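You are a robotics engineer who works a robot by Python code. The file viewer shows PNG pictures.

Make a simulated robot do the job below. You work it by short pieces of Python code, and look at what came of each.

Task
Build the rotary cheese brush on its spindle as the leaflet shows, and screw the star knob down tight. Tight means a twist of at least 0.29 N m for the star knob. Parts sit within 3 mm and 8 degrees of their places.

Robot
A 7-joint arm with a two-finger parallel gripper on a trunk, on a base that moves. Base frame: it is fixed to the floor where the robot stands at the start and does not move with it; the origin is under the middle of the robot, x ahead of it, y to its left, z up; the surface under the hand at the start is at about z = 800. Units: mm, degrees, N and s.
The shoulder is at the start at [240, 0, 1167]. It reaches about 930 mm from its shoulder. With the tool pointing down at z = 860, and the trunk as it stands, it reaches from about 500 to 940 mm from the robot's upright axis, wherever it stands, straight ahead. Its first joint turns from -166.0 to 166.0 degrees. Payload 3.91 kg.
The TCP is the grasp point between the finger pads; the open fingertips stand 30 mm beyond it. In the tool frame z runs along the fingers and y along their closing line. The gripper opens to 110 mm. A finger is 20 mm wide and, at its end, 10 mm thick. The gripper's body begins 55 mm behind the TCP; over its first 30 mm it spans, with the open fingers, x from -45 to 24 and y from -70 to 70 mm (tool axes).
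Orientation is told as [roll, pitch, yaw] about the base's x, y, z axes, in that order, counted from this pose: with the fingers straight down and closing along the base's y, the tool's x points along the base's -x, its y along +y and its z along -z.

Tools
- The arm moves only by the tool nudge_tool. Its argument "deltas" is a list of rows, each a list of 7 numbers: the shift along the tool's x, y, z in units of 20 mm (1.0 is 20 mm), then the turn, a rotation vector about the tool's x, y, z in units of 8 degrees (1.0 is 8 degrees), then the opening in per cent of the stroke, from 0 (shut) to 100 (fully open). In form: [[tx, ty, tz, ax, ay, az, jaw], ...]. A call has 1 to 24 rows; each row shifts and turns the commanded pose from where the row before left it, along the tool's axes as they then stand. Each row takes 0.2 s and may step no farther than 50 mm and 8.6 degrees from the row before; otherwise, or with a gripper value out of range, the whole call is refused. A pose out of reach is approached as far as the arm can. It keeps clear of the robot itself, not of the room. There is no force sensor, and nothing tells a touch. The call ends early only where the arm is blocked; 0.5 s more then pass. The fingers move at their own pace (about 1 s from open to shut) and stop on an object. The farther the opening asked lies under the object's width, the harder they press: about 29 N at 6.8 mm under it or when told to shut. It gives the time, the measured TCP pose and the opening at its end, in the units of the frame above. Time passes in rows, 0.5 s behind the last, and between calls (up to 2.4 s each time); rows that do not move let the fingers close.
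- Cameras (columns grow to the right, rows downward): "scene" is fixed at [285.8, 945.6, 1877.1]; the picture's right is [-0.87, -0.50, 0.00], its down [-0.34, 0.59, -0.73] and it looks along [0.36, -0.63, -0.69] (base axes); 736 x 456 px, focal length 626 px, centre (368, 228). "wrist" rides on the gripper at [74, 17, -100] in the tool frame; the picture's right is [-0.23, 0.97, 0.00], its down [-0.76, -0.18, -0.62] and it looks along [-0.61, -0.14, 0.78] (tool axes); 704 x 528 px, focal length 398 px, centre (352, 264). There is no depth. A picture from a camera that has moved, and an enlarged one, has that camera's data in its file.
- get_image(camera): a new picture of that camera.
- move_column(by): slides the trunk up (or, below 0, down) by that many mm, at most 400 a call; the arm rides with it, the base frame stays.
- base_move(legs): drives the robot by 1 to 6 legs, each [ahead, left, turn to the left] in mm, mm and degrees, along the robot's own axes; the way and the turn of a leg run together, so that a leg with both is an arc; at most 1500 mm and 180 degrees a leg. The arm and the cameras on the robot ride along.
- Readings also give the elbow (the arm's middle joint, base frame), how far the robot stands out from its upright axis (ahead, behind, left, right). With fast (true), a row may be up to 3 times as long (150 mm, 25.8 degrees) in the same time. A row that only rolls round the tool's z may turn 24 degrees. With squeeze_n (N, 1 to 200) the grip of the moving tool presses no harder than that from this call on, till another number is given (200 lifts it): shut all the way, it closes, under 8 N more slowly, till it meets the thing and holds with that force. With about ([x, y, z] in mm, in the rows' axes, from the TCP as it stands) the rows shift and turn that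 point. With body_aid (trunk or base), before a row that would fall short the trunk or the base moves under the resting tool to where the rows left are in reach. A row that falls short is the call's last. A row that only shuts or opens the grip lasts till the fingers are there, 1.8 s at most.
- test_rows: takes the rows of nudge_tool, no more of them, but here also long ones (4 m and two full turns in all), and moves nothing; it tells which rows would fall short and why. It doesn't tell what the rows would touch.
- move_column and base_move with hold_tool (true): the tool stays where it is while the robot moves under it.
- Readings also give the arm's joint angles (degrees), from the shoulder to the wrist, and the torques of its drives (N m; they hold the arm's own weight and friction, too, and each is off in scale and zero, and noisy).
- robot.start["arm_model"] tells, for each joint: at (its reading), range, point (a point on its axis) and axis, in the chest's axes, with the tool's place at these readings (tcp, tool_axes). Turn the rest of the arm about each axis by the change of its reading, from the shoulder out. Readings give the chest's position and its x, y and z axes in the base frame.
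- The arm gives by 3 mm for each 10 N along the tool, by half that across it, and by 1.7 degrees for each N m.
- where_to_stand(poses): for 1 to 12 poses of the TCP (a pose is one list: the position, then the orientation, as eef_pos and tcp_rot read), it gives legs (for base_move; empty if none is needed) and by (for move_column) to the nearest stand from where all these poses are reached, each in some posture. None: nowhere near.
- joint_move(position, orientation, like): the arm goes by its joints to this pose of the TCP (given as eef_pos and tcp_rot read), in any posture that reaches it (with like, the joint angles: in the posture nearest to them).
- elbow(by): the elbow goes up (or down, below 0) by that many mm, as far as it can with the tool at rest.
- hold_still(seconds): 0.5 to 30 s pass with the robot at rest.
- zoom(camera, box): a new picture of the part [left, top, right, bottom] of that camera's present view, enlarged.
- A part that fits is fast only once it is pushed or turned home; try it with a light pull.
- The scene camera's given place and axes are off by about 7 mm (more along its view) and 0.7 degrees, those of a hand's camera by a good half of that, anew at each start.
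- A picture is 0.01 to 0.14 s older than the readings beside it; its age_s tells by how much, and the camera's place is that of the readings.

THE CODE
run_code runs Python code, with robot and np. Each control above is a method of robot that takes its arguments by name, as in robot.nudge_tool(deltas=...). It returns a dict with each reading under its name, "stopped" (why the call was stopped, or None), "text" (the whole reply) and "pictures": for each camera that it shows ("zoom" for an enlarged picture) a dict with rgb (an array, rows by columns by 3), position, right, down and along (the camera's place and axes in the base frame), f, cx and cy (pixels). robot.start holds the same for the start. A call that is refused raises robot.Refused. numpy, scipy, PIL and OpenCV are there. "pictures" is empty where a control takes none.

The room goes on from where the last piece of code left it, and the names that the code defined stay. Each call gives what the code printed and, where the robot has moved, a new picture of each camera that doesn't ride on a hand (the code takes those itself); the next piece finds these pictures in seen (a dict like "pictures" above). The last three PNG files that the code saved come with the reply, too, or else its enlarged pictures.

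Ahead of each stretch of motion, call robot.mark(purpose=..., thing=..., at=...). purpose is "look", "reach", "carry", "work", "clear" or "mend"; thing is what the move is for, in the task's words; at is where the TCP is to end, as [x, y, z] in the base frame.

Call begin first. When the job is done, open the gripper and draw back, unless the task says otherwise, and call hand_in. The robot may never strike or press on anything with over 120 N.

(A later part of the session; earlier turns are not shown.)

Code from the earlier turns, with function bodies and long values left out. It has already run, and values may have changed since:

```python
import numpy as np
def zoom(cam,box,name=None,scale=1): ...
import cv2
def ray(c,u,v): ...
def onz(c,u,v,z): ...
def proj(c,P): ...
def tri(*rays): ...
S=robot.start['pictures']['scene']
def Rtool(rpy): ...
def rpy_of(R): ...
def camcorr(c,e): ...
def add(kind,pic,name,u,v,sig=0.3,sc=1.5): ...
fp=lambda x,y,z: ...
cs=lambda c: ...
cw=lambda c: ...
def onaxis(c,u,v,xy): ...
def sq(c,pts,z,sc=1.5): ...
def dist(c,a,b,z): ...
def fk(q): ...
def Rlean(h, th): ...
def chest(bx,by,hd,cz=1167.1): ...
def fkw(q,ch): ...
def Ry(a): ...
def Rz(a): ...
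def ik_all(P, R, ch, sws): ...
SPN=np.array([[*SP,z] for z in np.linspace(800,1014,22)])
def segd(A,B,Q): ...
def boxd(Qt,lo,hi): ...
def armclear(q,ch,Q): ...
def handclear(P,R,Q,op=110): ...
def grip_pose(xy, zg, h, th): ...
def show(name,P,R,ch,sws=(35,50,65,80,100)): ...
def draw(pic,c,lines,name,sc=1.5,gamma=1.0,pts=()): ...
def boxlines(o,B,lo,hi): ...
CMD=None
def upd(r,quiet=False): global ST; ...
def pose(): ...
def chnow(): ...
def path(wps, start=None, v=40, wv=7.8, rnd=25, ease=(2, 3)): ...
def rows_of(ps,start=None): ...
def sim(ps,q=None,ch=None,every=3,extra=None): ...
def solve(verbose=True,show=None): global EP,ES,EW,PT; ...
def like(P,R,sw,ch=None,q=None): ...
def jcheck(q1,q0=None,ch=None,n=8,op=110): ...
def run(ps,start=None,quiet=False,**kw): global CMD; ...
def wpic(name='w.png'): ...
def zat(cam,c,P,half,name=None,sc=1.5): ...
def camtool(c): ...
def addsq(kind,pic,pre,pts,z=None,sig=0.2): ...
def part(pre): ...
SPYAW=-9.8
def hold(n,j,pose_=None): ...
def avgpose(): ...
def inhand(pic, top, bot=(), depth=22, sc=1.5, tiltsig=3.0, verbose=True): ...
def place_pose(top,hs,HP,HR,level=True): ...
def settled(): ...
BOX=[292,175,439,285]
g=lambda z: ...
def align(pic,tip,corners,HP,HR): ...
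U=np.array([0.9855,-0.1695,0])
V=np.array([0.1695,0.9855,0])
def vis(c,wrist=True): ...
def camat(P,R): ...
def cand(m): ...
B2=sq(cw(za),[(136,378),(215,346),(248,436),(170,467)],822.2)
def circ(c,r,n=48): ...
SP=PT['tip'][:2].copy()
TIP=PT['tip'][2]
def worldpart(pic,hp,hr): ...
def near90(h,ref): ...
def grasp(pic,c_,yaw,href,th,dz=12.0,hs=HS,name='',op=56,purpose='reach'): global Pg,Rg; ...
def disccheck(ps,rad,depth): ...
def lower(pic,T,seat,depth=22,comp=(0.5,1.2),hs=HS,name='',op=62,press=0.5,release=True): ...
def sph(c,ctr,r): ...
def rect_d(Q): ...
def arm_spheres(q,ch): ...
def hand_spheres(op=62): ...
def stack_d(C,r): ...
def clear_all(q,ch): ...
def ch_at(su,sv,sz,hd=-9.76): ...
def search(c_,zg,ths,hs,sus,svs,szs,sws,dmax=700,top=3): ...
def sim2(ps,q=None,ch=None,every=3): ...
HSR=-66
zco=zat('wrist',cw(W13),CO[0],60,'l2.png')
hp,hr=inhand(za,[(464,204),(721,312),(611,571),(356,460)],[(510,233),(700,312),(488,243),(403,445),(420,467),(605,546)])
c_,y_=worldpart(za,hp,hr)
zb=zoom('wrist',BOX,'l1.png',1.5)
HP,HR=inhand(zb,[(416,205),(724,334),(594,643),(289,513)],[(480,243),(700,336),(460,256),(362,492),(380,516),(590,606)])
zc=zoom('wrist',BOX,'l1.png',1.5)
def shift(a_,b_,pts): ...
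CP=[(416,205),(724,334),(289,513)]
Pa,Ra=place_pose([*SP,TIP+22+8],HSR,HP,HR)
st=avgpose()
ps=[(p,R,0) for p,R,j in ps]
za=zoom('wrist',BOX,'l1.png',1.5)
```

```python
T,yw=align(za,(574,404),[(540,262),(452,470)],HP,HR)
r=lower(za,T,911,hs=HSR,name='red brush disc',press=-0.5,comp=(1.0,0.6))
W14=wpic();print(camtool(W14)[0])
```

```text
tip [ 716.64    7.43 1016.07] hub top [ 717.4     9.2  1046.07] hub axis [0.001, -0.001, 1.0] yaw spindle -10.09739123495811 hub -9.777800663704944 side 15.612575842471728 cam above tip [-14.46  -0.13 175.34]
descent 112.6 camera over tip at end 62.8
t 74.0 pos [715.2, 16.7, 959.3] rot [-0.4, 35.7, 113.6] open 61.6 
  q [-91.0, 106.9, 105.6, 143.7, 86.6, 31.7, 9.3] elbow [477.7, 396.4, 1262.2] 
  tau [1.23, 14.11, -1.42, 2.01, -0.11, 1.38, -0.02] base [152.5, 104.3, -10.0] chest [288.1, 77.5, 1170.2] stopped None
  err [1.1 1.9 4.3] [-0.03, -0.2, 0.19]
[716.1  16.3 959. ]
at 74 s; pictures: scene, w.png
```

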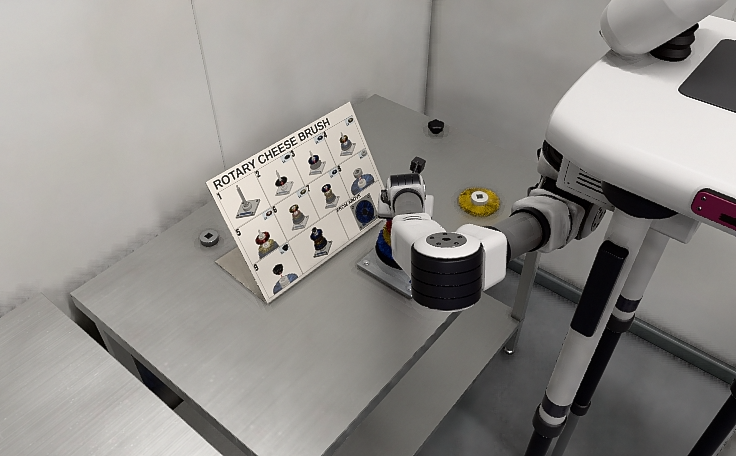

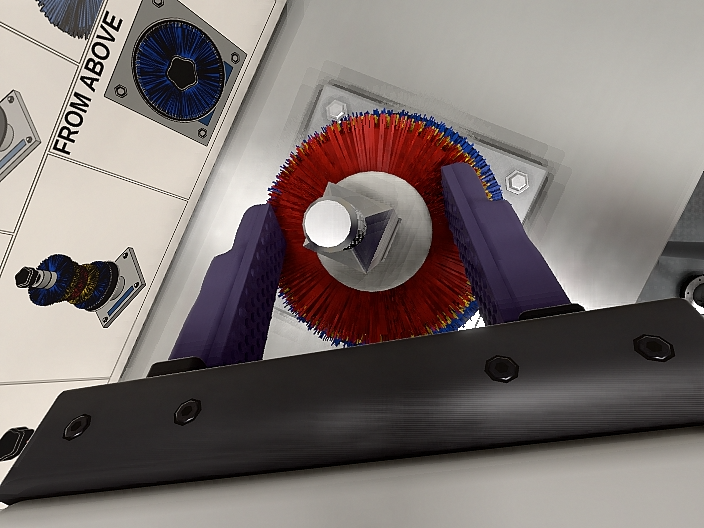

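```python
STK=938
cy,yy,_=part('y');print(cy,yy)
HSY=-80
Pg,Rg=grip_pose(cy,813.2,HSY+yy-SPYAW,35)
st=(CMD[0]+[1.2,1.2,1.0],CMD[1])
Ppre=Pg+[0,0,50]
ps=path([(st[0]+[-2,6,25],st[1],62,18),(st[0]+[-4,8,120],Rlean(-68,35),62),((690,-110,1070),Rlean(-60,35),62),(Ppre+[8,25,70],Rg,62),(Ppre,Rg,62,22)],start=st,v=42)
ps=[(p,R,62) for p,R,j in ps]
print(len(ps));qq=sim2(ps,every=2); print([round(handclear(p,R,SPN,62)) for p,R,j in ps])
qq=sim2(path([(Pg,Rg,62)],start=(Ppre,Rg)),qq)
print(robot.test_rows(deltas=rows_of(ps+[(Pg,Rg,62)],st))['text'])
show('y',Pg,Rg,chnow())
```

```text
[ 647.  -279.7  822.5] 34.5
17
1 [714.  20. 978.] [-93. 108. 102. 144.  81.  34.  13.] dq 5 el [ 462.  398. 1274.] arm-leaf,hand-leaf,table,stack [313. 157. 303. 136.] 
3 [ 712.   22. 1045.] [-98. 109.  87. 144.  65.  42.  19.] dq 8 el [ 435.  398. 1291.] arm-leaf,hand-leaf,table,stack [349. 193. 370. 191.] 
5 [ 703.  -26. 1074.] [-93. 117.  82. 146.  65.  37.   5.] dq 11 el [ 462.  372. 1338.] arm-leaf,hand-leaf,table,stack [362. 205. 401. 200.] 
7 [ 690. -103. 1066.] [-77. 124.  83. 147.  86.  33. -33.] dq 22 el [ 536.  318. 1375.] arm-leaf,hand-leaf,table,stack [353. 187. 396. 192.] SHORT
9 [ 673. -168. 1026.] [-53. 124.  93. 147. 115.  44. -79.] dq 21 el [ 631.  237. 1369.] arm-leaf,hand-leaf,table,stack [339. 165. 353. 178.] SHORT
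11 [ 654. -229.  978.] [ -25.  123.  108.  146.  126.   57. -109.] dq 13 el [ 691.  108. 1359.] arm-leaf,hand-leaf,table,stack [352. 187. 300. 199.] 
13 [ 645. -259.  936.] [ -10.  123.  120.  141.  131.   59. -122.] dq 6 el [ 698.   28. 1351.] arm-leaf,hand-leaf,table,stack [341. 189. 258. 205.] 
15 [ 641. -272.  900.] [  -5.  116.  125.  138.  136.   62. -125.] dq 3 el [ 714.    3. 1313.] arm-leaf,hand-leaf,table,stack [308. 185. 223. 185.] 
16 [ 640. -275.  894.] [  -4.  115.  125.  137.  137.   63. -125.] dq 1 el [ 716.   -2. 1306.] arm-leaf,hand-leaf,table,stack [301. 184. 216. 181.] 
worst [301. 147. 216. 123.]
[22, 30, 30, 29, 32, 43, 67, 70, 71, 89, 120, 154, 179, 189, 196, 202, 205]
2 [ 640. -275.  844.] [  -2.  108.  131.  134.  144.   65. -127.] dq 2 el [ 729.  -17. 1258.] arm-leaf,hand-leaf,table,stack [261. 171. 166. 142.] 
worst [261. 171. 166. 142.]
would fall short: row 7, 8, 9, 10, 11, 12, 13, 14, 15, 16, 18 (row 7: joint 4 at its end (1 is at the shoulder); short by 28.0 mm and 2.0 degrees; another posture of the arm reaches the last pose; with body_aid the robot looks for a place from which the rows are in reach)
y [ 640. -275.  844.] hand-leaflet 147
    35 [ 12. 119. 144. 134. -35. -55.  37.] elbow [ 683.  -82. 1322.] leaf 234 spn 183
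    35 [  12.  119.  144.  134.  145.   55. -143.] elbow [ 683.  -82. 1322.] leaf 234 spn 183
    50 [  1. 110. 133. 134. -36. -63.  50.] elbow [ 722.  -29. 1272.] leaf 234 spn 144
    50 [   1.  110.  133.  134.  144.   63. -130.] elbow [ 722.  -29. 1272.] leaf 234 spn 144
    65 [ -8. 100. 125. 134. -35. -71.  62.] elbow [ 744.   21. 1210.] leaf 228 spn 95
    65 [  -8.  100.  125.  134.  145.   71. -118.] elbow [ 744.   21. 1210.] leaf 228 spn 95
    80 [-16.  88. 119. 134. -32. -78.  74.] elbow [ 747.   65. 1140.] leaf 207 spn 42
    80 [ -16.   88.  119.  134.  148.   78. -106.] elbow [ 747.   65. 1140.] leaf 207 spn 42
    100 [-24.  71. 112. 134. -26. -87.  90.] elbow [ 721.  108. 1042.] leaf 199 spn -4
    100 [-24.  71. 112. 134. 154.  87. -90.] elbow [ 721.  108. 1042.] leaf 199 spn -4
at 74 s; pictures: scene
```

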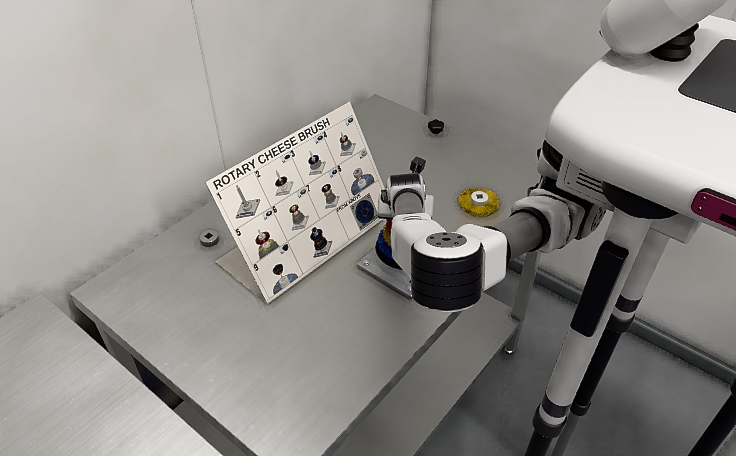

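```python
THY=25
Pg,Rg=grip_pose(cy,813.2,HSY+yy-SPYAW,THY);Ppre=Pg+[0,0,50]
ps=path([(st[0]+[-1,6,25],st[1],62,18),(st[0]+[0,8,118],Rlean(-70,31),62),((725,-110,1070),Rlean(-64,THY),62),((685,-230,985),Rlean(-48,THY),62),(Ppre+[3,5,25],Rg,62),(Ppre,Rg,62,22)],start=st,v=42)
ps=[(p,R,62) for p,R,j in ps]
print(len(ps));qq=sim2(ps,every=2); print([round(handclear(p,R,SPN,62)) for p,R,j in ps])
qq=sim2(path([(Pg,Rg,62)],start=(Ppre,Rg)),qq)
print(robot.test_rows(deltas=rows_of(ps+[(Pg,Rg,62)],st))['text'])
```

```text
16
1 [715.  20. 978.] [-93. 108. 102. 144.  80.  34.  13.] dq 5 el [ 463.  398. 1275.] arm-leaf,hand-leaf,table,stack [313. 157. 304. 136.] 
3 [ 715.   22. 1046.] [-96. 111.  87. 142.  64.  45.  19.] dq 8 el [ 447.  392. 1300.] arm-leaf,hand-leaf,table,stack [343. 191. 377. 192.] 
5 [ 719.  -30. 1072.] [-86. 119.  83. 141.  62.  44.   6.] dq 9 el [ 495.  355. 1350.] arm-leaf,hand-leaf,table,stack [340. 190. 412. 201.] 
7 [ 722. -108. 1065.] [-68. 124.  86. 139.  72.  43. -18.] dq 14 el [ 574.  293. 1374.] arm-leaf,hand-leaf,table,stack [318. 168. 408. 197.] 
9 [ 704. -174. 1025.] [-49. 124.  95. 139.  91.  44. -52.] dq 17 el [ 641.  223. 1369.] arm-leaf,hand-leaf,table,stack [305. 156. 367. 185.] 
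11 [ 680. -233.  977.] [-28. 124. 107. 137. 107.  47. -82.] dq 15 el [ 686.  125. 1362.] arm-leaf,hand-leaf,table,stack [307. 166. 318. 194.] 
13 [ 650. -269.  921.] [  -8.  123.  121.  134.  116.   50. -109.] dq 12 el [ 697.   22. 1352.] arm-leaf,hand-leaf,table,stack [320. 184. 262. 209.] 
15 [ 644. -278.  895.] [  -3.  122.  127.  133.  120.   49. -116.] dq 1 el [ 698.   -9. 1341.] arm-leaf,hand-leaf,table,stack [315. 184. 236. 203.] 
worst [303. 147. 236. 123.]
[22, 31, 30, 31, 36, 50, 79, 87, 86, 94, 116, 141, 168, 193, 203, 205]
2 [ 644. -278.  845.] [  -0.  114.  131.  130.  129.   52. -119.] dq 2 el [ 716.  -24. 1294.] arm-leaf,hand-leaf,table,stack [280. 170. 186. 172.] 
worst [280. 170. 186. 172.]
every row is in reach
at 74 s; pictures: scene
```

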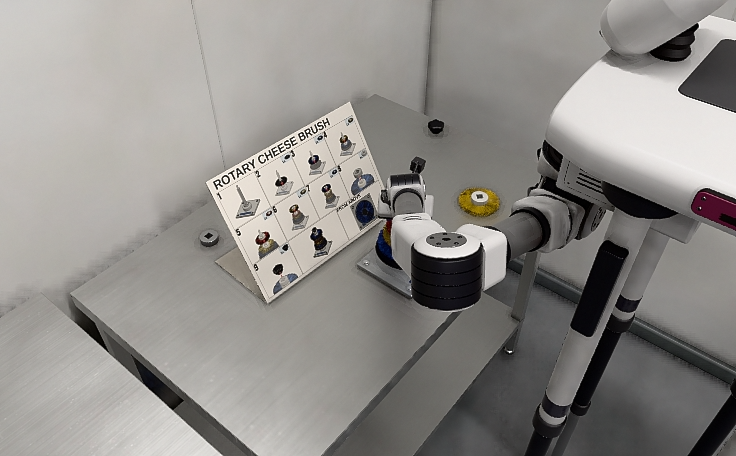

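```python
robot.mark(purpose='reach',thing='second yellow brush disc',at=Pg.round(0).tolist())
r=run(ps,st)
W15=wpic(None)
za=zat('wrist',cw(W15),cy,50,'l1.png');print(camtool(za)[0],rpy_of(camtool(za)[1]))
zz=zoom('scene',[365,185,445,275])
draw(zz,cs(zz),[circ([*SP,938],22)],'l2.png',gamma=0.8)
```

```text
t 77.6 pos [642.2, -278.4, 897.0] rot [0.1, 25.2, 144.1] open 62.5 
  q [-17.0, 95.8, 108.3, 133.0, 124.6, 74.5, -98.0] elbow [746.3, 68.8, 1195.5] 
  tau [0.9, 16.78, -5.64, 0.99, 0.55, 0.07, 0.02] base [152.4, 104.2, -10.0] chest [289.8, 77.7, 1168.2] stopped None
  err [-1.8 -0.9  2.4] [-0.19, -0.11, -0.24]
[ 643.3 -276.9  895.7] [  0.1  25.2 143.9]
at 78 s; pictures: scene, l1.png, l2.png
```

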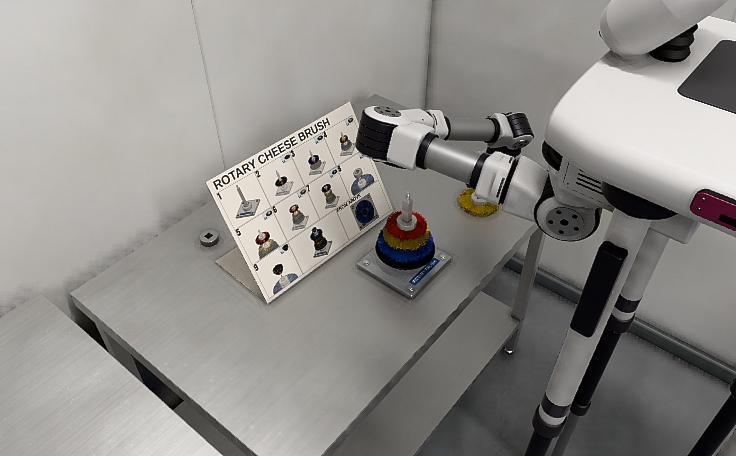

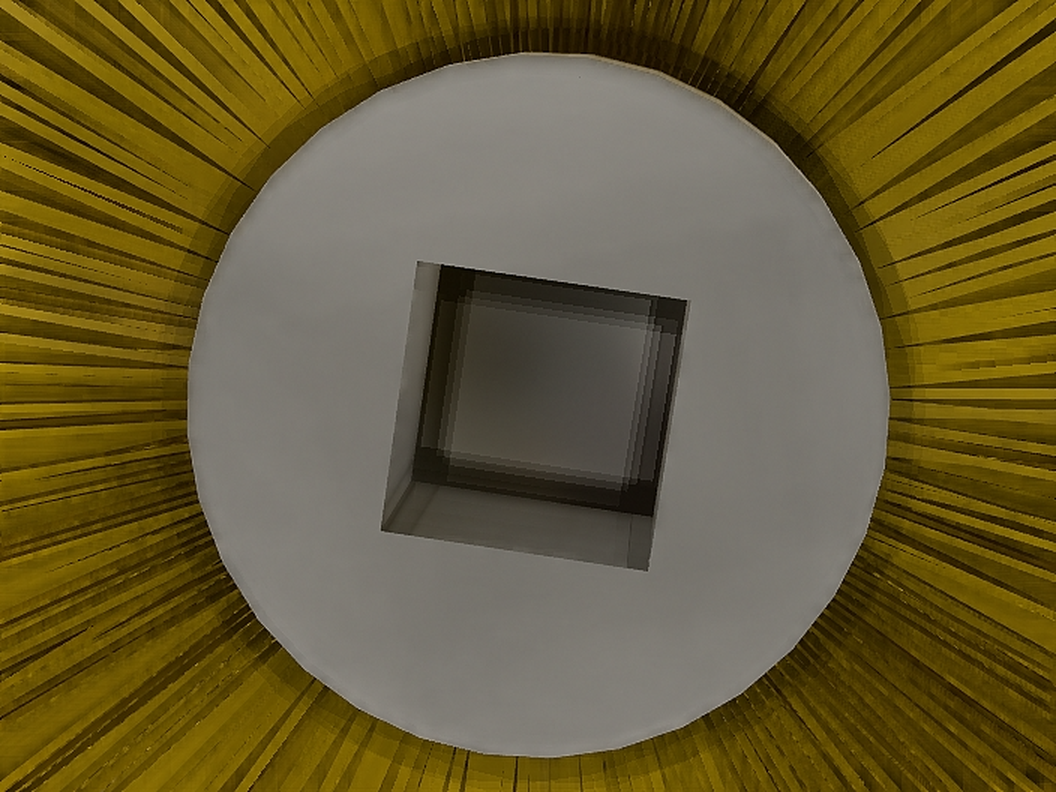

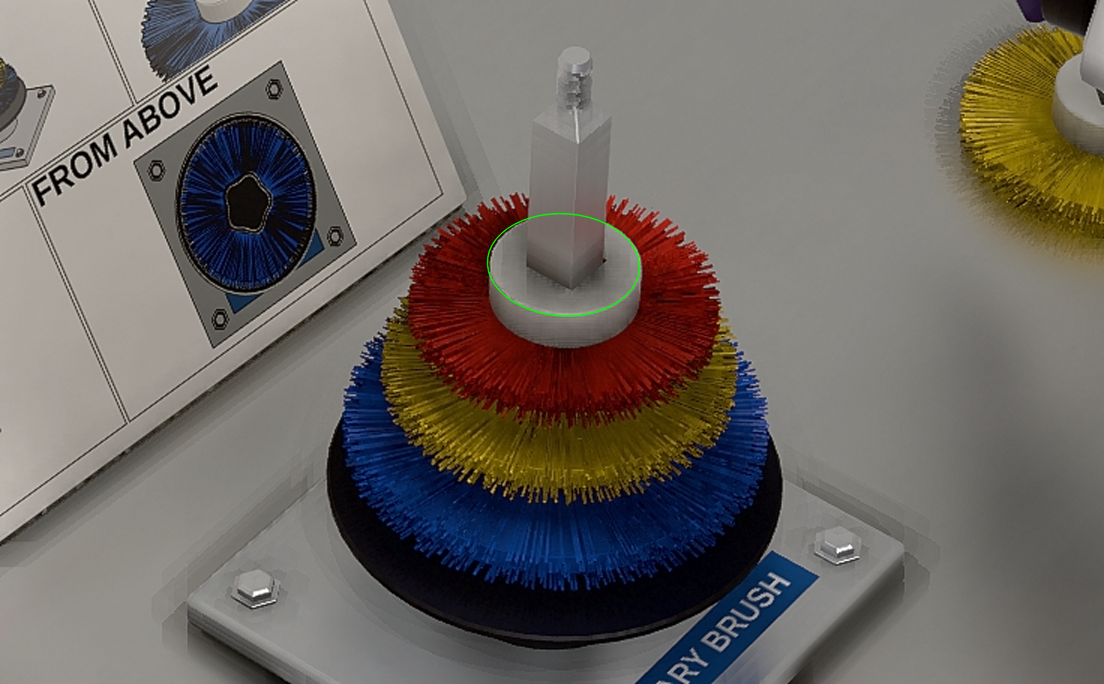

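```python
hp,hr=inhand(za,[(417,260),(691,300),(648,571),(380,530)],[(438,275),(414,470),(430,483),(640,513)],depth=22)
c_,y_=worldpart(za,hp,hr)
Pg,Rg=grip_pose(c_,c_[2]-9.5,HSY+y_-SPYAW,THY)
qq=sim2(path([(Pg,Rg,62)]),every=0)
assert clear_all(qq,chnow())[3]>45
# bias the contact line 1 mm toward the finger's end edge
hd=np.radians(HSY+y_-SPYAW); c2=c_-1.0*np.array([np.cos(hd),np.sin(hd),0])
r=grasp(za,c2,y_,-36,THY,dz=9.8,hs=HSY,name='second yellow brush disc')
zb=zoom('wrist',BOX,'l1.png',1.5);print(camtool(zb)[0])
```

```text
hub top [ 646.38 -278.93  821.39] tilt [-0.24 -0.08] yaw 34.36 in tool [-28.37  -0.25  68.76] rms 0.42
worst [214. 170. 184.  62.]
t 80.0 pos [642.1, -278.2, 844.6] rot [-0.3, 25.0, 144.4] open 42.8 
  q [-15.3, 90.7, 114.8, 129.9, 132.2, 73.5, -99.8] elbow [746.7, 60.6, 1158.2] 
  tau [1.38, 14.19, -3.41, 1.07, -0.07, -0.16, -0.05] base [152.4, 104.2, -10.0] chest [289.4, 78.1, 1168.2] stopped None
  err [-0.5 -2.   1.6] [0.22, -0.16, 0.36]
[ 642.5 -276.9  843.6]
at 80 s; pictures: scene, l1.png
```

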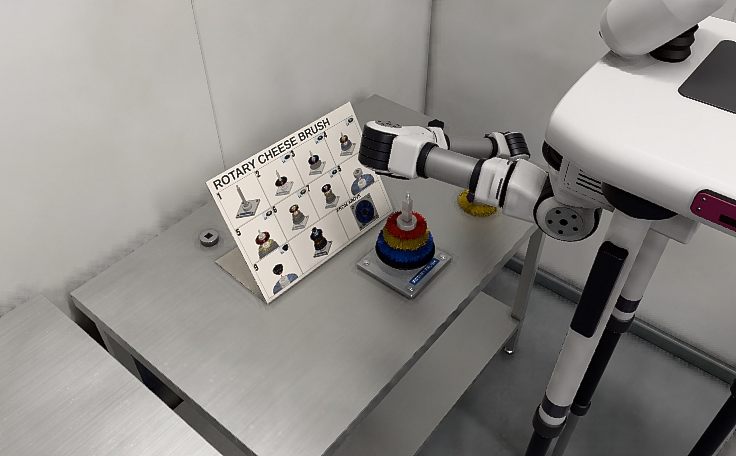

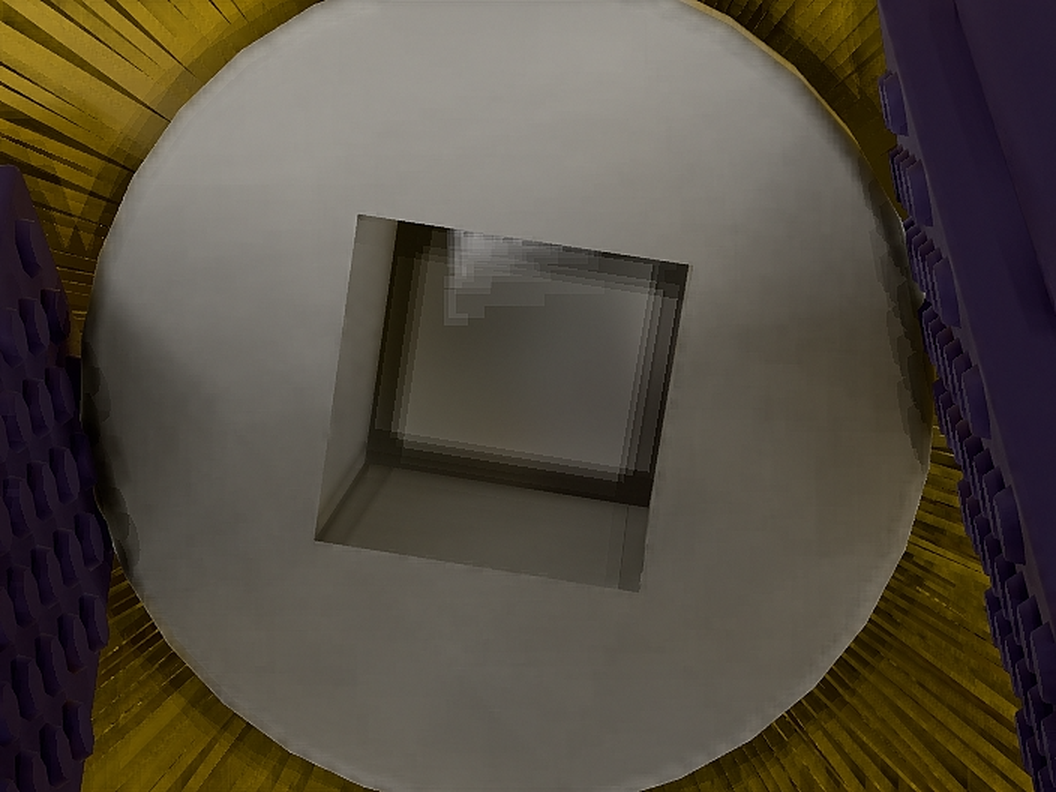

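```python
HP,HR=inhand(zb,[(358,214),(689,265),(640,591),(314,540)],[(395,235),(367,450),(385,466),(635,505)],depth=22)
Pa,Ra=place_pose([*SP,TIP+24+7],HSY,HP,HR);print(Pa,rpy_of(Ra))
st=(CMD[0]+[-0.3,-1,0.6],CMD[1])
ps=path([(st[0]+[2,2,35],st[1],0,20),((690,-225,1000),Rlean(-50,THY),0),(Pa+[8,-105,14],Rlean(-68,THY),0),(Pa+[0,0,12],Ra,0,25),(Pa,Ra,0,10)],start=st,v=32,wv=6)
ps=[(p,R,0) for p,R,j in ps]
print(len(ps));qq=sim2(ps,every=3);disccheck(ps,54,24)
t_=robot.test_rows(deltas=rows_of(ps+[(Pa-[0,0,86],Ra,0)],st))['text'];print(t_)
assert t_.startswith('every')
robot.mark(purpose='carry',thing='second yellow brush disc',at=[716,12,983])
r=run(ps,st)
za=zoom('wrist',BOX,'l1.png',1.5)
print(camtool(za)[0],rpy_of(camtool(za)[1]),proj(cw(za),PT['tip'])*1.5)
```

```text
hub top [ 646.35 -279.34  820.48] tilt [-0.22  0.  ] yaw 34.67 in tool [-5.72 -0.27 22.91] rms 0.72
[ 716.2   12.8 1070.2] [-0.3 25.1 99.7]
19
2 [ 648. -271.  888.] [-18.  95. 110. 133. 126.  73. -96.] dq 3 el [ 749.   80. 1189.] arm-leaf,hand-leaf,table,stack [235. 174. 228.  92.] 
5 [ 678. -239.  967.] [-31. 105.  99. 137. 112.  66. -77.] dq 7 el [ 727.  154. 1253.] arm-leaf,hand-leaf,table,stack [297. 166. 308. 157.] 
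8 [ 701. -180. 1028.] [-49. 108.  88. 139.  96.  60. -50.] dq 10 el [ 677.  246. 1283.] arm-leaf,hand-leaf,table,stack [307. 159. 370. 185.] 
11 [ 720. -105. 1075.] [-66. 105.  78. 138.  79.  63. -19.] dq 10 el [ 610.  328. 1269.] arm-leaf,hand-leaf,table,stack [322. 175. 392. 207.] 
14 [ 720.  -33. 1083.] [-79.  99.  74. 138.  71.  69.   4.] dq 7 el [ 548.  379. 1231.] arm-leaf,hand-leaf,table,stack [334. 194. 353. 215.] 
17 [ 716.   13. 1073.] [-86.  94.  74. 137.  68.  74.  18.] dq 1 el [ 509.  400. 1203.] arm-leaf,hand-leaf,table,stack [336. 201. 374. 216.] 
18 [ 716.   13. 1070.] [-86.  94.  75. 137.  69.  73.  18.] dq 1 el [ 509.  400. 1201.] arm-leaf,hand-leaf,table,stack [334. 199. 372. 213.] 
worst [216. 159. 191.  65.]
(to axis, over tip, to leaflet) [(242, -213, 168), (241, -197, 168), (235, -176, 165), (224, -150, 161), (211, -123, 158), (199, -96, 155), (185, -71, 153), (164, -51, 149), (139, -35, 146), (113, -19, 147), (88, -3, 151), (63, 12, 159), (39, 20, 166), (15, 20, 173), (-8, 20, 179), (-32, 19, 185), (-49, 16, 189), (-54, 10, 187), (-54, 7, 185)]
every row is in reach
t 84.2 pos [714.5, 11.5, 1069.7] rot [0.0, 24.8, 100.1] open 42.8 
  q [-85.8, 93.8, 74.8, 137.5, 68.9, 73.6, 17.3] elbow [509.5, 400.5, 1202.9] 
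  tau [0.76, 14.13, -5.16, -1.3, 0.07, -0.78, 0.04] base [152.4, 104.2, -10.0] chest [289.8, 77.7, 1168.0] stopped None
  err [-1.7 -1.3 -0.5] [0.23, 0.3, 0.25]
[ 713.8   13.6 1069.4] [  0.1  24.8 100. ] [489.1 309.9]
at 84 s; pictures: scene, l1.png
```

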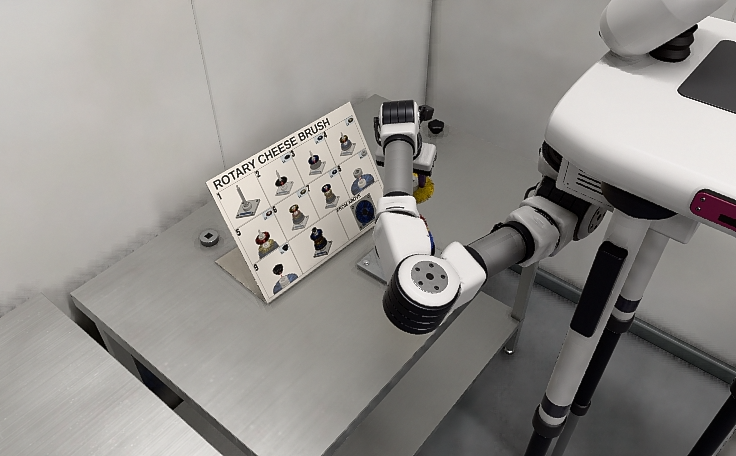

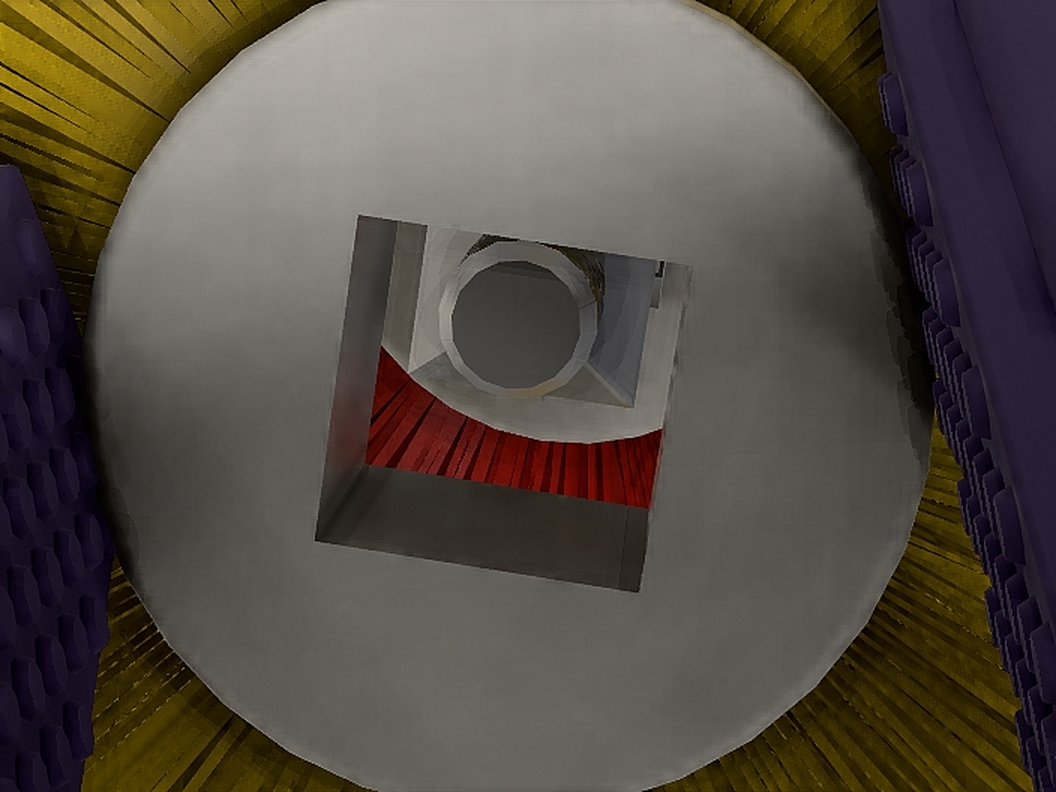

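```python
T,yw=align(za,(517,325),[(408,372),(632,407)],HP,HR)
r=lower(za,T,938,depth=24,hs=HSY,name='second yellow brush disc',press=-0.5,comp=(0.8,0.4))
W16=wpic();print(camtool(W16)[0])
zb=zoom('wrist',[560,60,704,320],'l1.png',1.5)
```

```text
tip [ 715.69    9.34 1016.07] hub top [ 714.77    9.29 1046.16] hub axis [0.007, -0.003, 1.0] yaw spindle -9.99322664474579 hub -9.697278617213541 side 15.819018531567048 cam above tip [-11.18 -23.93 174.42]
descent 85.6 camera over tip at end 90.7
t 87.0 pos [716.8, 13.4, 984.7] rot [-0.6, 25.2, 99.8] open 61.7 
  q [-87.0, 88.7, 88.9, 139.5, 82.6, 67.5, 18.8] elbow [501.3, 404.2, 1160.8] 
  tau [0.88, 15.29, -5.42, 0.23, 0.07, -0.58, -0.07] base [152.4, 104.3, -10.0] chest [289.7, 77.7, 1168.0] stopped None
  err [ 1.8 -0.6 -1. ] [-0.07, -0.31, 0.2]
[717.1  13.7 986.3]
at 87 s; pictures: scene, w.png, l1.png
```

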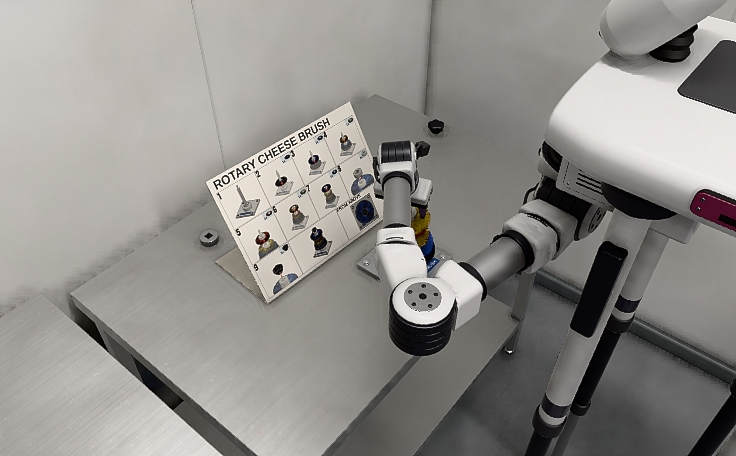

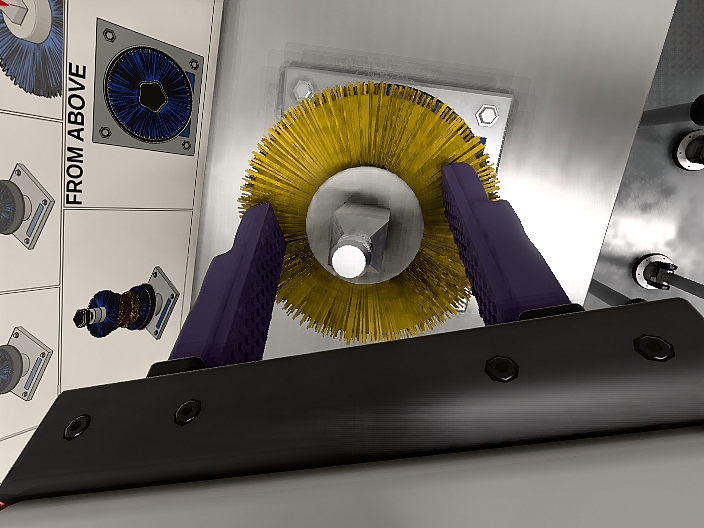

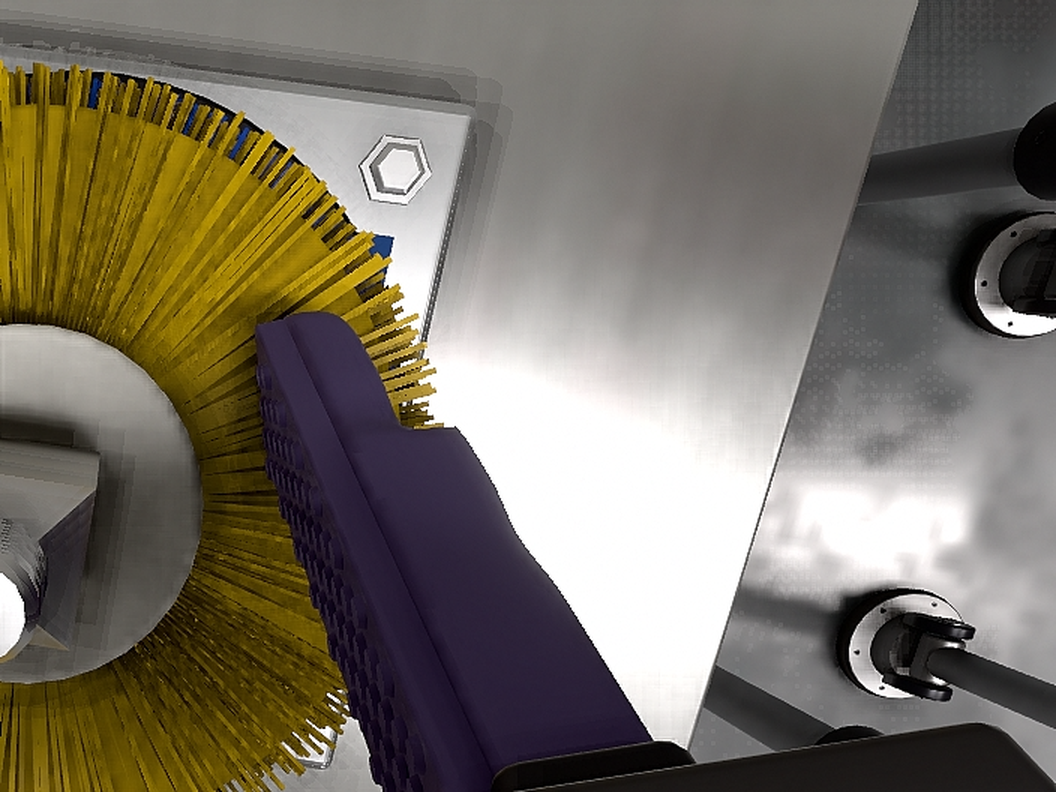

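```python
STK=962
b0=np.array([152.4,104.2,0])
for q_ in [(1032,275),(905,643)]:
    p=onz(cw(zb),q_[0]/1.5,q_[1]/1.5,8)-b0;print('foot',round(p@U),round(p@V),round(np.hypot(p[0],p[1])))
for th in (48,52,56):
  for su in (445,460):
    res=[]
    for h in range(-105,-75,5):
        P,R=grip_pose(B2[0],813,h,th);Wr=P-205*R[:,2]
        for sv in range(460,660,30):
            for sz in (960,1000,1040,1080):
                d=np.linalg.norm(Wr-su*U-sv*V-[0,0,sz])
                if d>700: continue
                ch=ch_at(su,sv,sz);cc=[]
                for sw in (75,95,115):
                    q=like(P,R,sw,ch,[-5,85,90,46,60,55,55]); cc.append(clear_all(q,ch)[0] if q is not None else -99)
                res.append((min(cc),h,sv,sz,round(d),np.round(cc)))
    res.sort(key=lambda a:-a[0])
    for a in res[:3]: print(th,su,a[1:])
```

```text
foot -160 -162 227
foot -160 150 219
48 445 (-90, 550, 960, 696, array([ 8., 14., 16.]))
48 445 (-90, 520, 960, 689, array([ 7., 13., 15.]))
48 445 (-90, 550, 1000, 696, array([ 7., 12., 12.]))
48 460 (-90, 580, 960, 691, array([18., 24., 26.]))
48 460 (-90, 550, 960, 682, array([17., 24., 26.]))
48 460 (-95, 550, 960, 695, array([17., 24., 27.]))
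52 445 (-90, 580, 960, 700, array([20., 25., 26.]))
52 445 (-90, 550, 960, 691, array([20., 26., 27.]))
52 445 (-90, 550, 1000, 692, array([18., 23., 23.]))
52 460 (-95, 580, 960, 700, array([29., 35., 37.]))
52 460 (-90, 610, 960, 695, array([28., 35., 36.]))
52 460 (-95, 550, 960, 691, array([28., 35., 38.]))
56 445 (-90, 580, 960, 695, array([31., 37., 37.]))
56 445 (-90, 550, 960, 687, array([31., 36., 37.]))
56 445 (-90, 580, 1000, 697, array([29., 34., 34.]))
56 460 (-95, 580, 960, 696, array([40., 46., 48.]))
56 460 (-95, 550, 960, 688, array([39., 46., 47.]))
56 460 (-90, 610, 960, 690, array([38., 45., 47.]))
at 87 s; pictures: none, as the robot has not moved
```

```python
for th,z,h in ((25,1080,-80),(10,1090,-85),(0,1100,-90),(10,1090,-110)):
    P=np.array([712,40,z])+420*V;c=camat(P,Rlean(h,th))
    out=[]
    for u_ in (635,535,435):
        p=proj(c,u_*U+730*V+[0,0,830]);out.append((p.round(0).tolist(),bool(0<p[0]<704 and p[1]<399-0.146*p[0])))
    print(th,z,h,out)
st=avgpose()
for th,z in ((10,1090),(0,1100)):
    ps=path([(st[0]+[-1,5,30],st[1],62,20),((712,40,z),Rlean(-90,th),62)],start=st,v=36)
    qq=sim2(ps,every=9);print([round(handclear(p,R,SPN,62)) for p,R,j in ps])
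```

```text
25 1080 -80 [([416.0, 354.0], False), ([516.0, 371.0], False), ([619.0, 388.0], False)]
10 1090 -85 [([415.0, 271.0], True), ([509.0, 275.0], True), ([604.0, 280.0], True)]
0 1100 -90 [([417.0, 212.0], True), ([511.0, 207.0], True), ([607.0, 203.0], True)]
10 1090 -110 [([476.0, 240.0], True), ([579.0, 204.0], True), ([694.0, 165.0], True)]
5 [ 712.   40. 1090.] [-82. 102.  72. 134.  65.  85.  26.] dq 2 el [ 526.  383. 1255.] arm-leaf,hand-leaf,table,stack [340. 218. 426. 242.] 
worst [294. 158. 321. 141.]
[29, 29, 29, 32, 48, 56]
6 [ 712.   40. 1100.] [-78. 109.  72. 133.  65.  90.  22.] dq 2 el [ 546.  361. 1293.] arm-leaf,hand-leaf,table,stack [342. 224. 416. 250.] 
worst [295. 159. 321. 141.]
[29, 29, 29, 30, 42, 57, 64]
at 87 s; pictures: none, as the robot has not moved
```

```python
for th,z,h in ((8,1090,-65),(5,1090,-60),(8,1090,-75)):
    P=np.array([700,40,z])+420*V;c=camat(P,Rlean(h,th))
    out=[]
    for u_ in (635,535,435):
        p=proj(c,u_*U+730*V+[0,0,830]);out.append((p.round(0).tolist(),bool(0<p[0]<704 and p[1]<399-0.146*p[0])))
    print(th,z,h,out)
ps=path([(st[0]+[-1,5,30],st[1],62,20),((700,40,1090),Rlean(-65,6),62)],start=st,v=36)
ps=[(p,R,62) for p,R,j in ps]
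qq=sim2(ps,every=9);print([round(handclear(p,R,SPN,62)) for p,R,j in ps])
print(robot.test_rows(deltas=rows_of(ps,st))['text'])
```

```text
8 1090 -65 [([350.0, 265.0], True), ([433.0, 295.0], True), ([509.0, 323.0], True)]
5 1090 -60 [([334.0, 250.0], True), ([414.0, 284.0], True), ([485.0, 315.0], True)]
8 1090 -75 [([376.0, 266.0], True), ([464.0, 283.0], True), ([550.0, 300.0], True)]
6 [ 700.   40. 1090.] [-84. 108.  72. 137.  65.  82.  -1.] dq 2 el [ 516.  376. 1289.] arm-leaf,hand-leaf,table,stack [355. 234. 454. 242.] 
worst [294. 158. 321. 141.]
[29, 29, 28, 27, 37, 52, 58]
every row is in reach
at 87 s; pictures: scene
```

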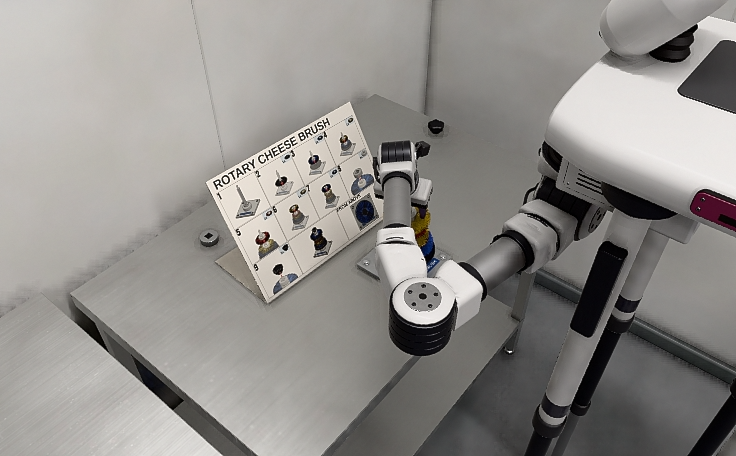

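```python
robot.mark(purpose='clear',thing='second yellow brush disc',at=[700,40,1090])
r=run(ps,st)
W17=wpic()
for q_ in [(703,0),(703,290),(600,300),(600,150)]:
    p=onz(cw(W17),*q_,0);print(q_,round(p@U),round(p@V))
```

```text
t 88.9 pos [699.7, 38.2, 1089.5] rot [0.2, 5.7, 115.0] open 61.7 
  q [-83.4, 108.2, 72.4, 137.1, 65.0, 82.4, -1.2] elbow [515.6, 376.0, 1293.6] 
  tau [1.07, 13.15, -4.76, -2.78, 0.18, -0.1, 0.02] base [152.4, 104.2, -10.0] chest [289.8, 77.7, 1168.0] stopped None
  err [-0.3 -1.8 -0.5] [0.19, 0.31, -0.02]
(703, 0) -75 -231
(703, 290) -795 436
(600, 300) -482 617
(600, 150) -96 163
at 89 s; pictures: scene, w.png
```

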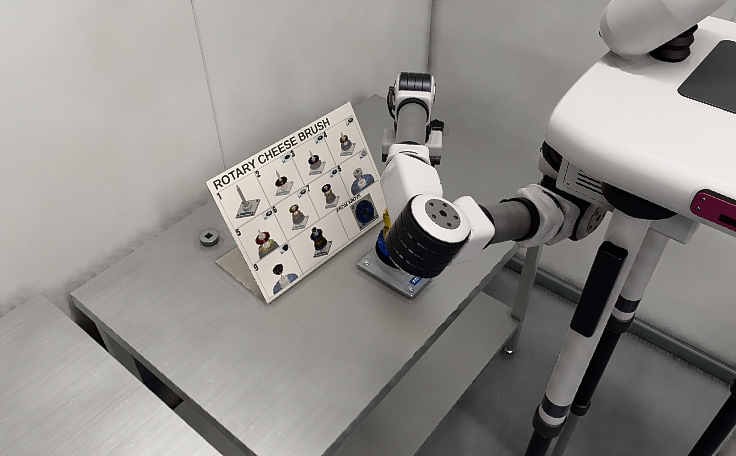

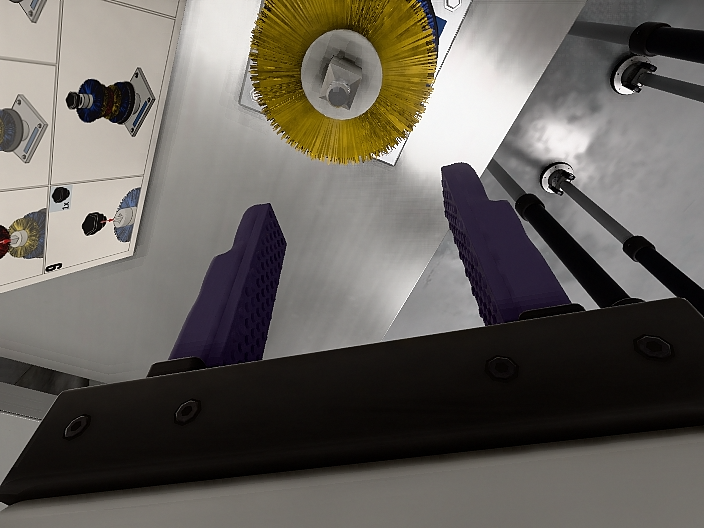

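```python
Pg,Rg=grip_pose(B2[0],813,-92,55)
robot.mark(purpose='reach',thing='second blue brush disc',at=Pg.round(0).tolist())
r=upd(robot.base_move(legs=[[0,420,0]]))
b=np.array([*r['robot x, y, heading'][:2],0]);print('base uv',b@U,b@V)
W18=wpic()
zz=zoom('scene',[365,185,445,275])
draw(zz,cs(zz),[circ([*SP,962],22)],'l2.png',gamma=0.8)
```

```text
t 92.6 pos [773.5, 448.0, 1089.3] rot [0.1, 5.8, 114.7] open 61.7 
  q [-83.4, 108.1, 72.4, 137.1, 65.1, 82.4, -1.1] elbow [590.9, 782.5, 1290.1] 
  tau [1.02, 13.96, -4.87, -2.87, 0.15, -0.11, 0.02] base [224.6, 515.9, -10.5] chest [362.6, 487.2, 1168.5] stopped None
base uv 133.89825 546.48915
at 93 s; pictures: scene, w.png, l2.png
```

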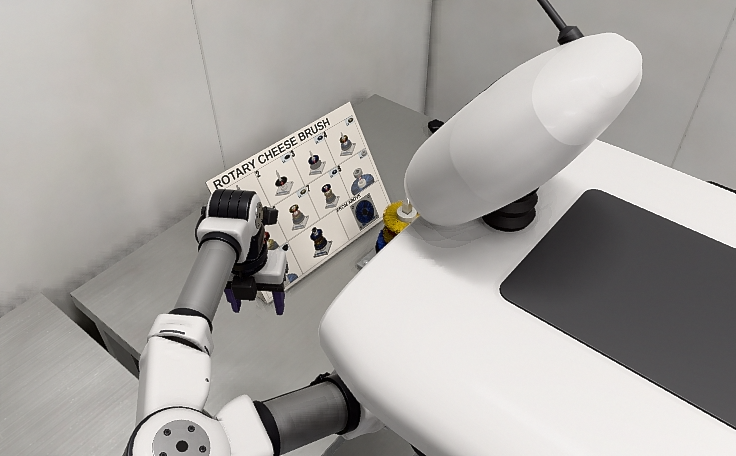

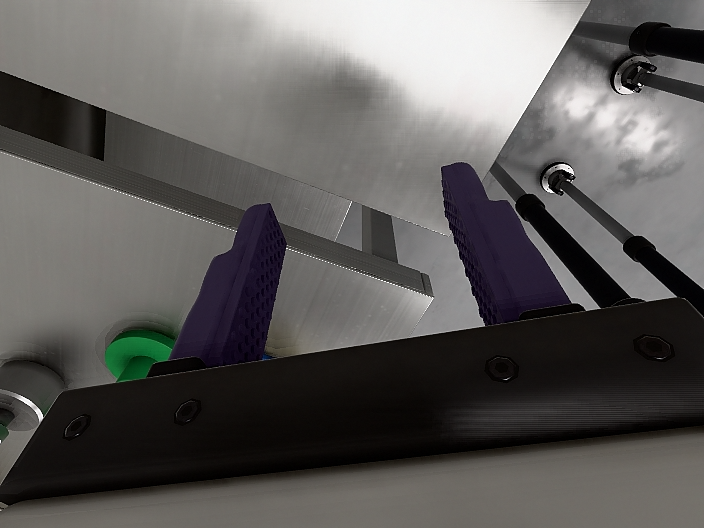

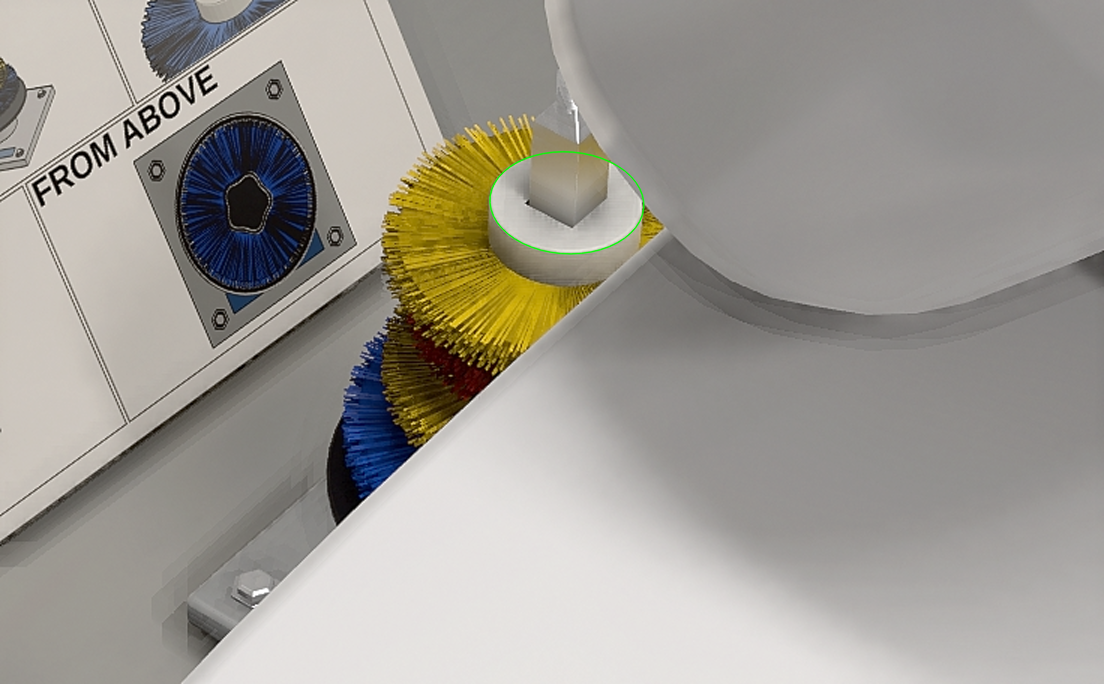

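```python
c=cw(W18)
uvz=lambda p:(round(p@U),round(p@V),round(p[2]))
for z in (800,850,900):
    print(z,'corner',uvz(onz(c,433,297,z)),'edge',uvz(onz(c,0,150,z)),'scene edge',uvz(onz(cs(S),220,456,z)),uvz(onz(cs(S),42,294,z)),'green',uvz(onz(c,140,352,z)),'grey',uvz(onz(c,30,380,z)),'blue',uvz(onz(c,268,355,z)))
print('main table left edge',uvz(onz(c,0,71,800)),uvz(onz(c,447,236,800)))
zb=zoom('wrist',[0,260,300,460],'l1.png',1.5)
```

```text
800 corner (514, 759, 800) edge (1004, 759, 800) scene edge (674, 722, 800) (1277, 720, 800) green (844, 998, 800) grey (990, 1122, 800) blue (677, 935, 800)
850 corner (539, 727, 850) edge (967, 728, 850) scene edge (648, 733, 850) (1223, 732, 850) green (827, 937, 850) grey (955, 1044, 850) blue (682, 882, 850)
900 corner (564, 696, 900) edge (930, 697, 900) scene edge (623, 745, 900) (1169, 744, 900) green (811, 875, 900) grey (920, 967, 900) blue (686, 828, 900)
main table left edge (998, 679, 800) (540, 676, 800)
at 93 s; pictures: l1.png
```

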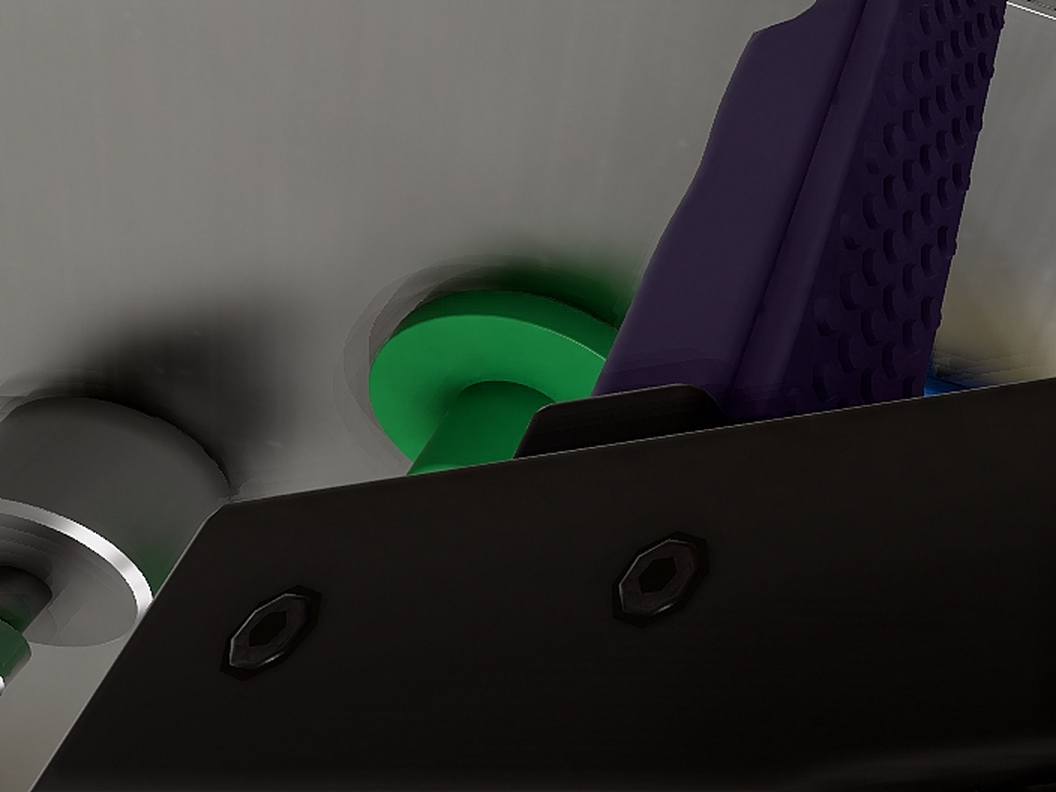

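```python
robot.mark(purpose='reach',thing='second blue brush disc',at=Pg.round(0).tolist())
r=upd(robot.base_move(legs=[[80,0,0]]))
b=np.array([*r['robot x, y, heading'][:2],0]);print('base uv',b@U,b@V)
Wp=lambda u_,v_,z_: u_*U+v_*V+np.array([0,0,z_])
print('grasp',uvz(Pg))
st=avgpose();print(uvz(st[0]))
DZ=185
Ph=Wp(1118,420,890+DZ)
ps=path([(Wp(960,545,1085),Rlean(-82,35),62),(Wp(1085,510,1078),Rlean(-90,52),62),(Ph,Rg,62,30)],start=st,v=42)
ps=[(p,R,62) for p,R,j in ps]
print(len(ps));qq=sim2(ps,every=2)
print(robot.test_rows(deltas=rows_of(ps,st))['text'])
chl=(chnow()[0]-[0,0,DZ],chnow()[1])
for dz in (50,100,150,185): print(dz,np.round(clear_all(qq,(chnow()[0]-[0,0,dz],chnow()[1]))))
print('elbow',uvz(fkw(qq,chl)[2][3]))
q2=sim2(path([(Pg+Wp(-3,25,38),Rg,62),(Pg,Rg,62,15)],start=(Ph-[0,0,DZ],Rg),v=35),qq,chl,every=2)
```

```text
t 94.0 pos [851.9, 434.9, 1089.5] rot [0.1, 5.7, 114.7] open 61.7 
  q [-83.4, 108.1, 72.4, 137.1, 65.1, 82.4, -1.1] elbow [669.4, 769.4, 1290.9] 
  tau [0.98, 13.28, -4.4, -2.49, 0.18, -0.09, 0.03] base [304.3, 501.1, -10.2] chest [440.7, 474.2, 1168.4] stopped None
base uv 214.9512 545.4129
grasp (1141, 214, 838)
(766, 574, 1090)
13
1 [ 897.  421. 1089.] [-80. 104.  75. 130.  68.  80.   6.] dq 5 el [ 693.  770. 1263.] arm-leaf,hand-leaf,table,stack [338. 216. 362. 482.] 
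3 [ 974.  395. 1087.] [-73.  96.  77. 118.  69.  75.  20.] dq 7 el [ 733.  758. 1214.] arm-leaf,hand-leaf,table,stack [311. 160. 324. 479.] 
5 [1050.  368. 1084.] [-65.  89.  77. 103.  68.  73.  35.] dq 8 el [ 777.  729. 1167.] arm-leaf,hand-leaf,table,stack [283. 119. 289. 464.] 
7 [1123.  334. 1080.] [-53.  83.  74.  84.  63.  73.  50.] dq 10 el [ 824.  677. 1134.] arm-leaf,hand-leaf,table,stack [261.  76. 256. 444.] 
9 [1161.  286. 1077.] [-44.  81.  72.  72.  61.  73.  57.] dq 4 el [ 856.  625. 1124.] arm-leaf,hand-leaf,table,stack [234.  49. 246. 427.] 
11 [1171.  234. 1075.] [-37.  81.  72.  67.  61.  71.  58.] dq 3 el [ 874.  587. 1124.] arm-leaf,hand-leaf,table,stack [198.  40. 246. 417.] 
12 [1173.  224. 1075.] [-35.  81.  72.  66.  60.  70.  58.] dq 1 el [ 877.  579. 1124.] arm-leaf,hand-leaf,table,stack [192.  43. 247. 414.] 
worst [192.  38. 246. 414.]
every row is in reach
50 [166.  50. 197. 397.]
100 [149.  60. 147. 384.]
150 [145.  67.  97. 376.]
185 [150.  75.  62. 374.]
elbow (766, 719, 939)
1 [1170.  183.  887.] [-32.  81.  73.  65.  61.  68.  56.] dq 3 el [885. 555. 941.] arm-leaf,hand-leaf,table,stack [117.  65.  63. 367.] 
3 [1166.  115.  882.] [-24.  82.  74.  61.  63.  64.  54.] dq 4 el [895. 509. 944.] arm-leaf,hand-leaf,table,stack [ 73.  77.  67. 353.] 
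5 [1163.   52.  875.] [-16.  83.  74.  54.  63.  61.  53.] dq 4 el [899. 457. 948.] arm-leaf,hand-leaf,table,stack [ 49.  86.  70. 338.] 
7 [1161.   27.  853.] [-12.  82.  75.  51.  64.  59.  55.] dq 1 el [898. 435. 940.] arm-leaf,hand-leaf,table,stack [ 42. 101.  62. 331.] 
9 [1161.   18.  838.] [-11.  81.  75.  49.  64.  58.  56.] dq 1 el [896. 425. 934.] arm-leaf,hand-leaf,table,stack [ 39. 111.  56. 321.] 
worst [ 39.  65.  56. 321.]
at 94 s; pictures: scene
```

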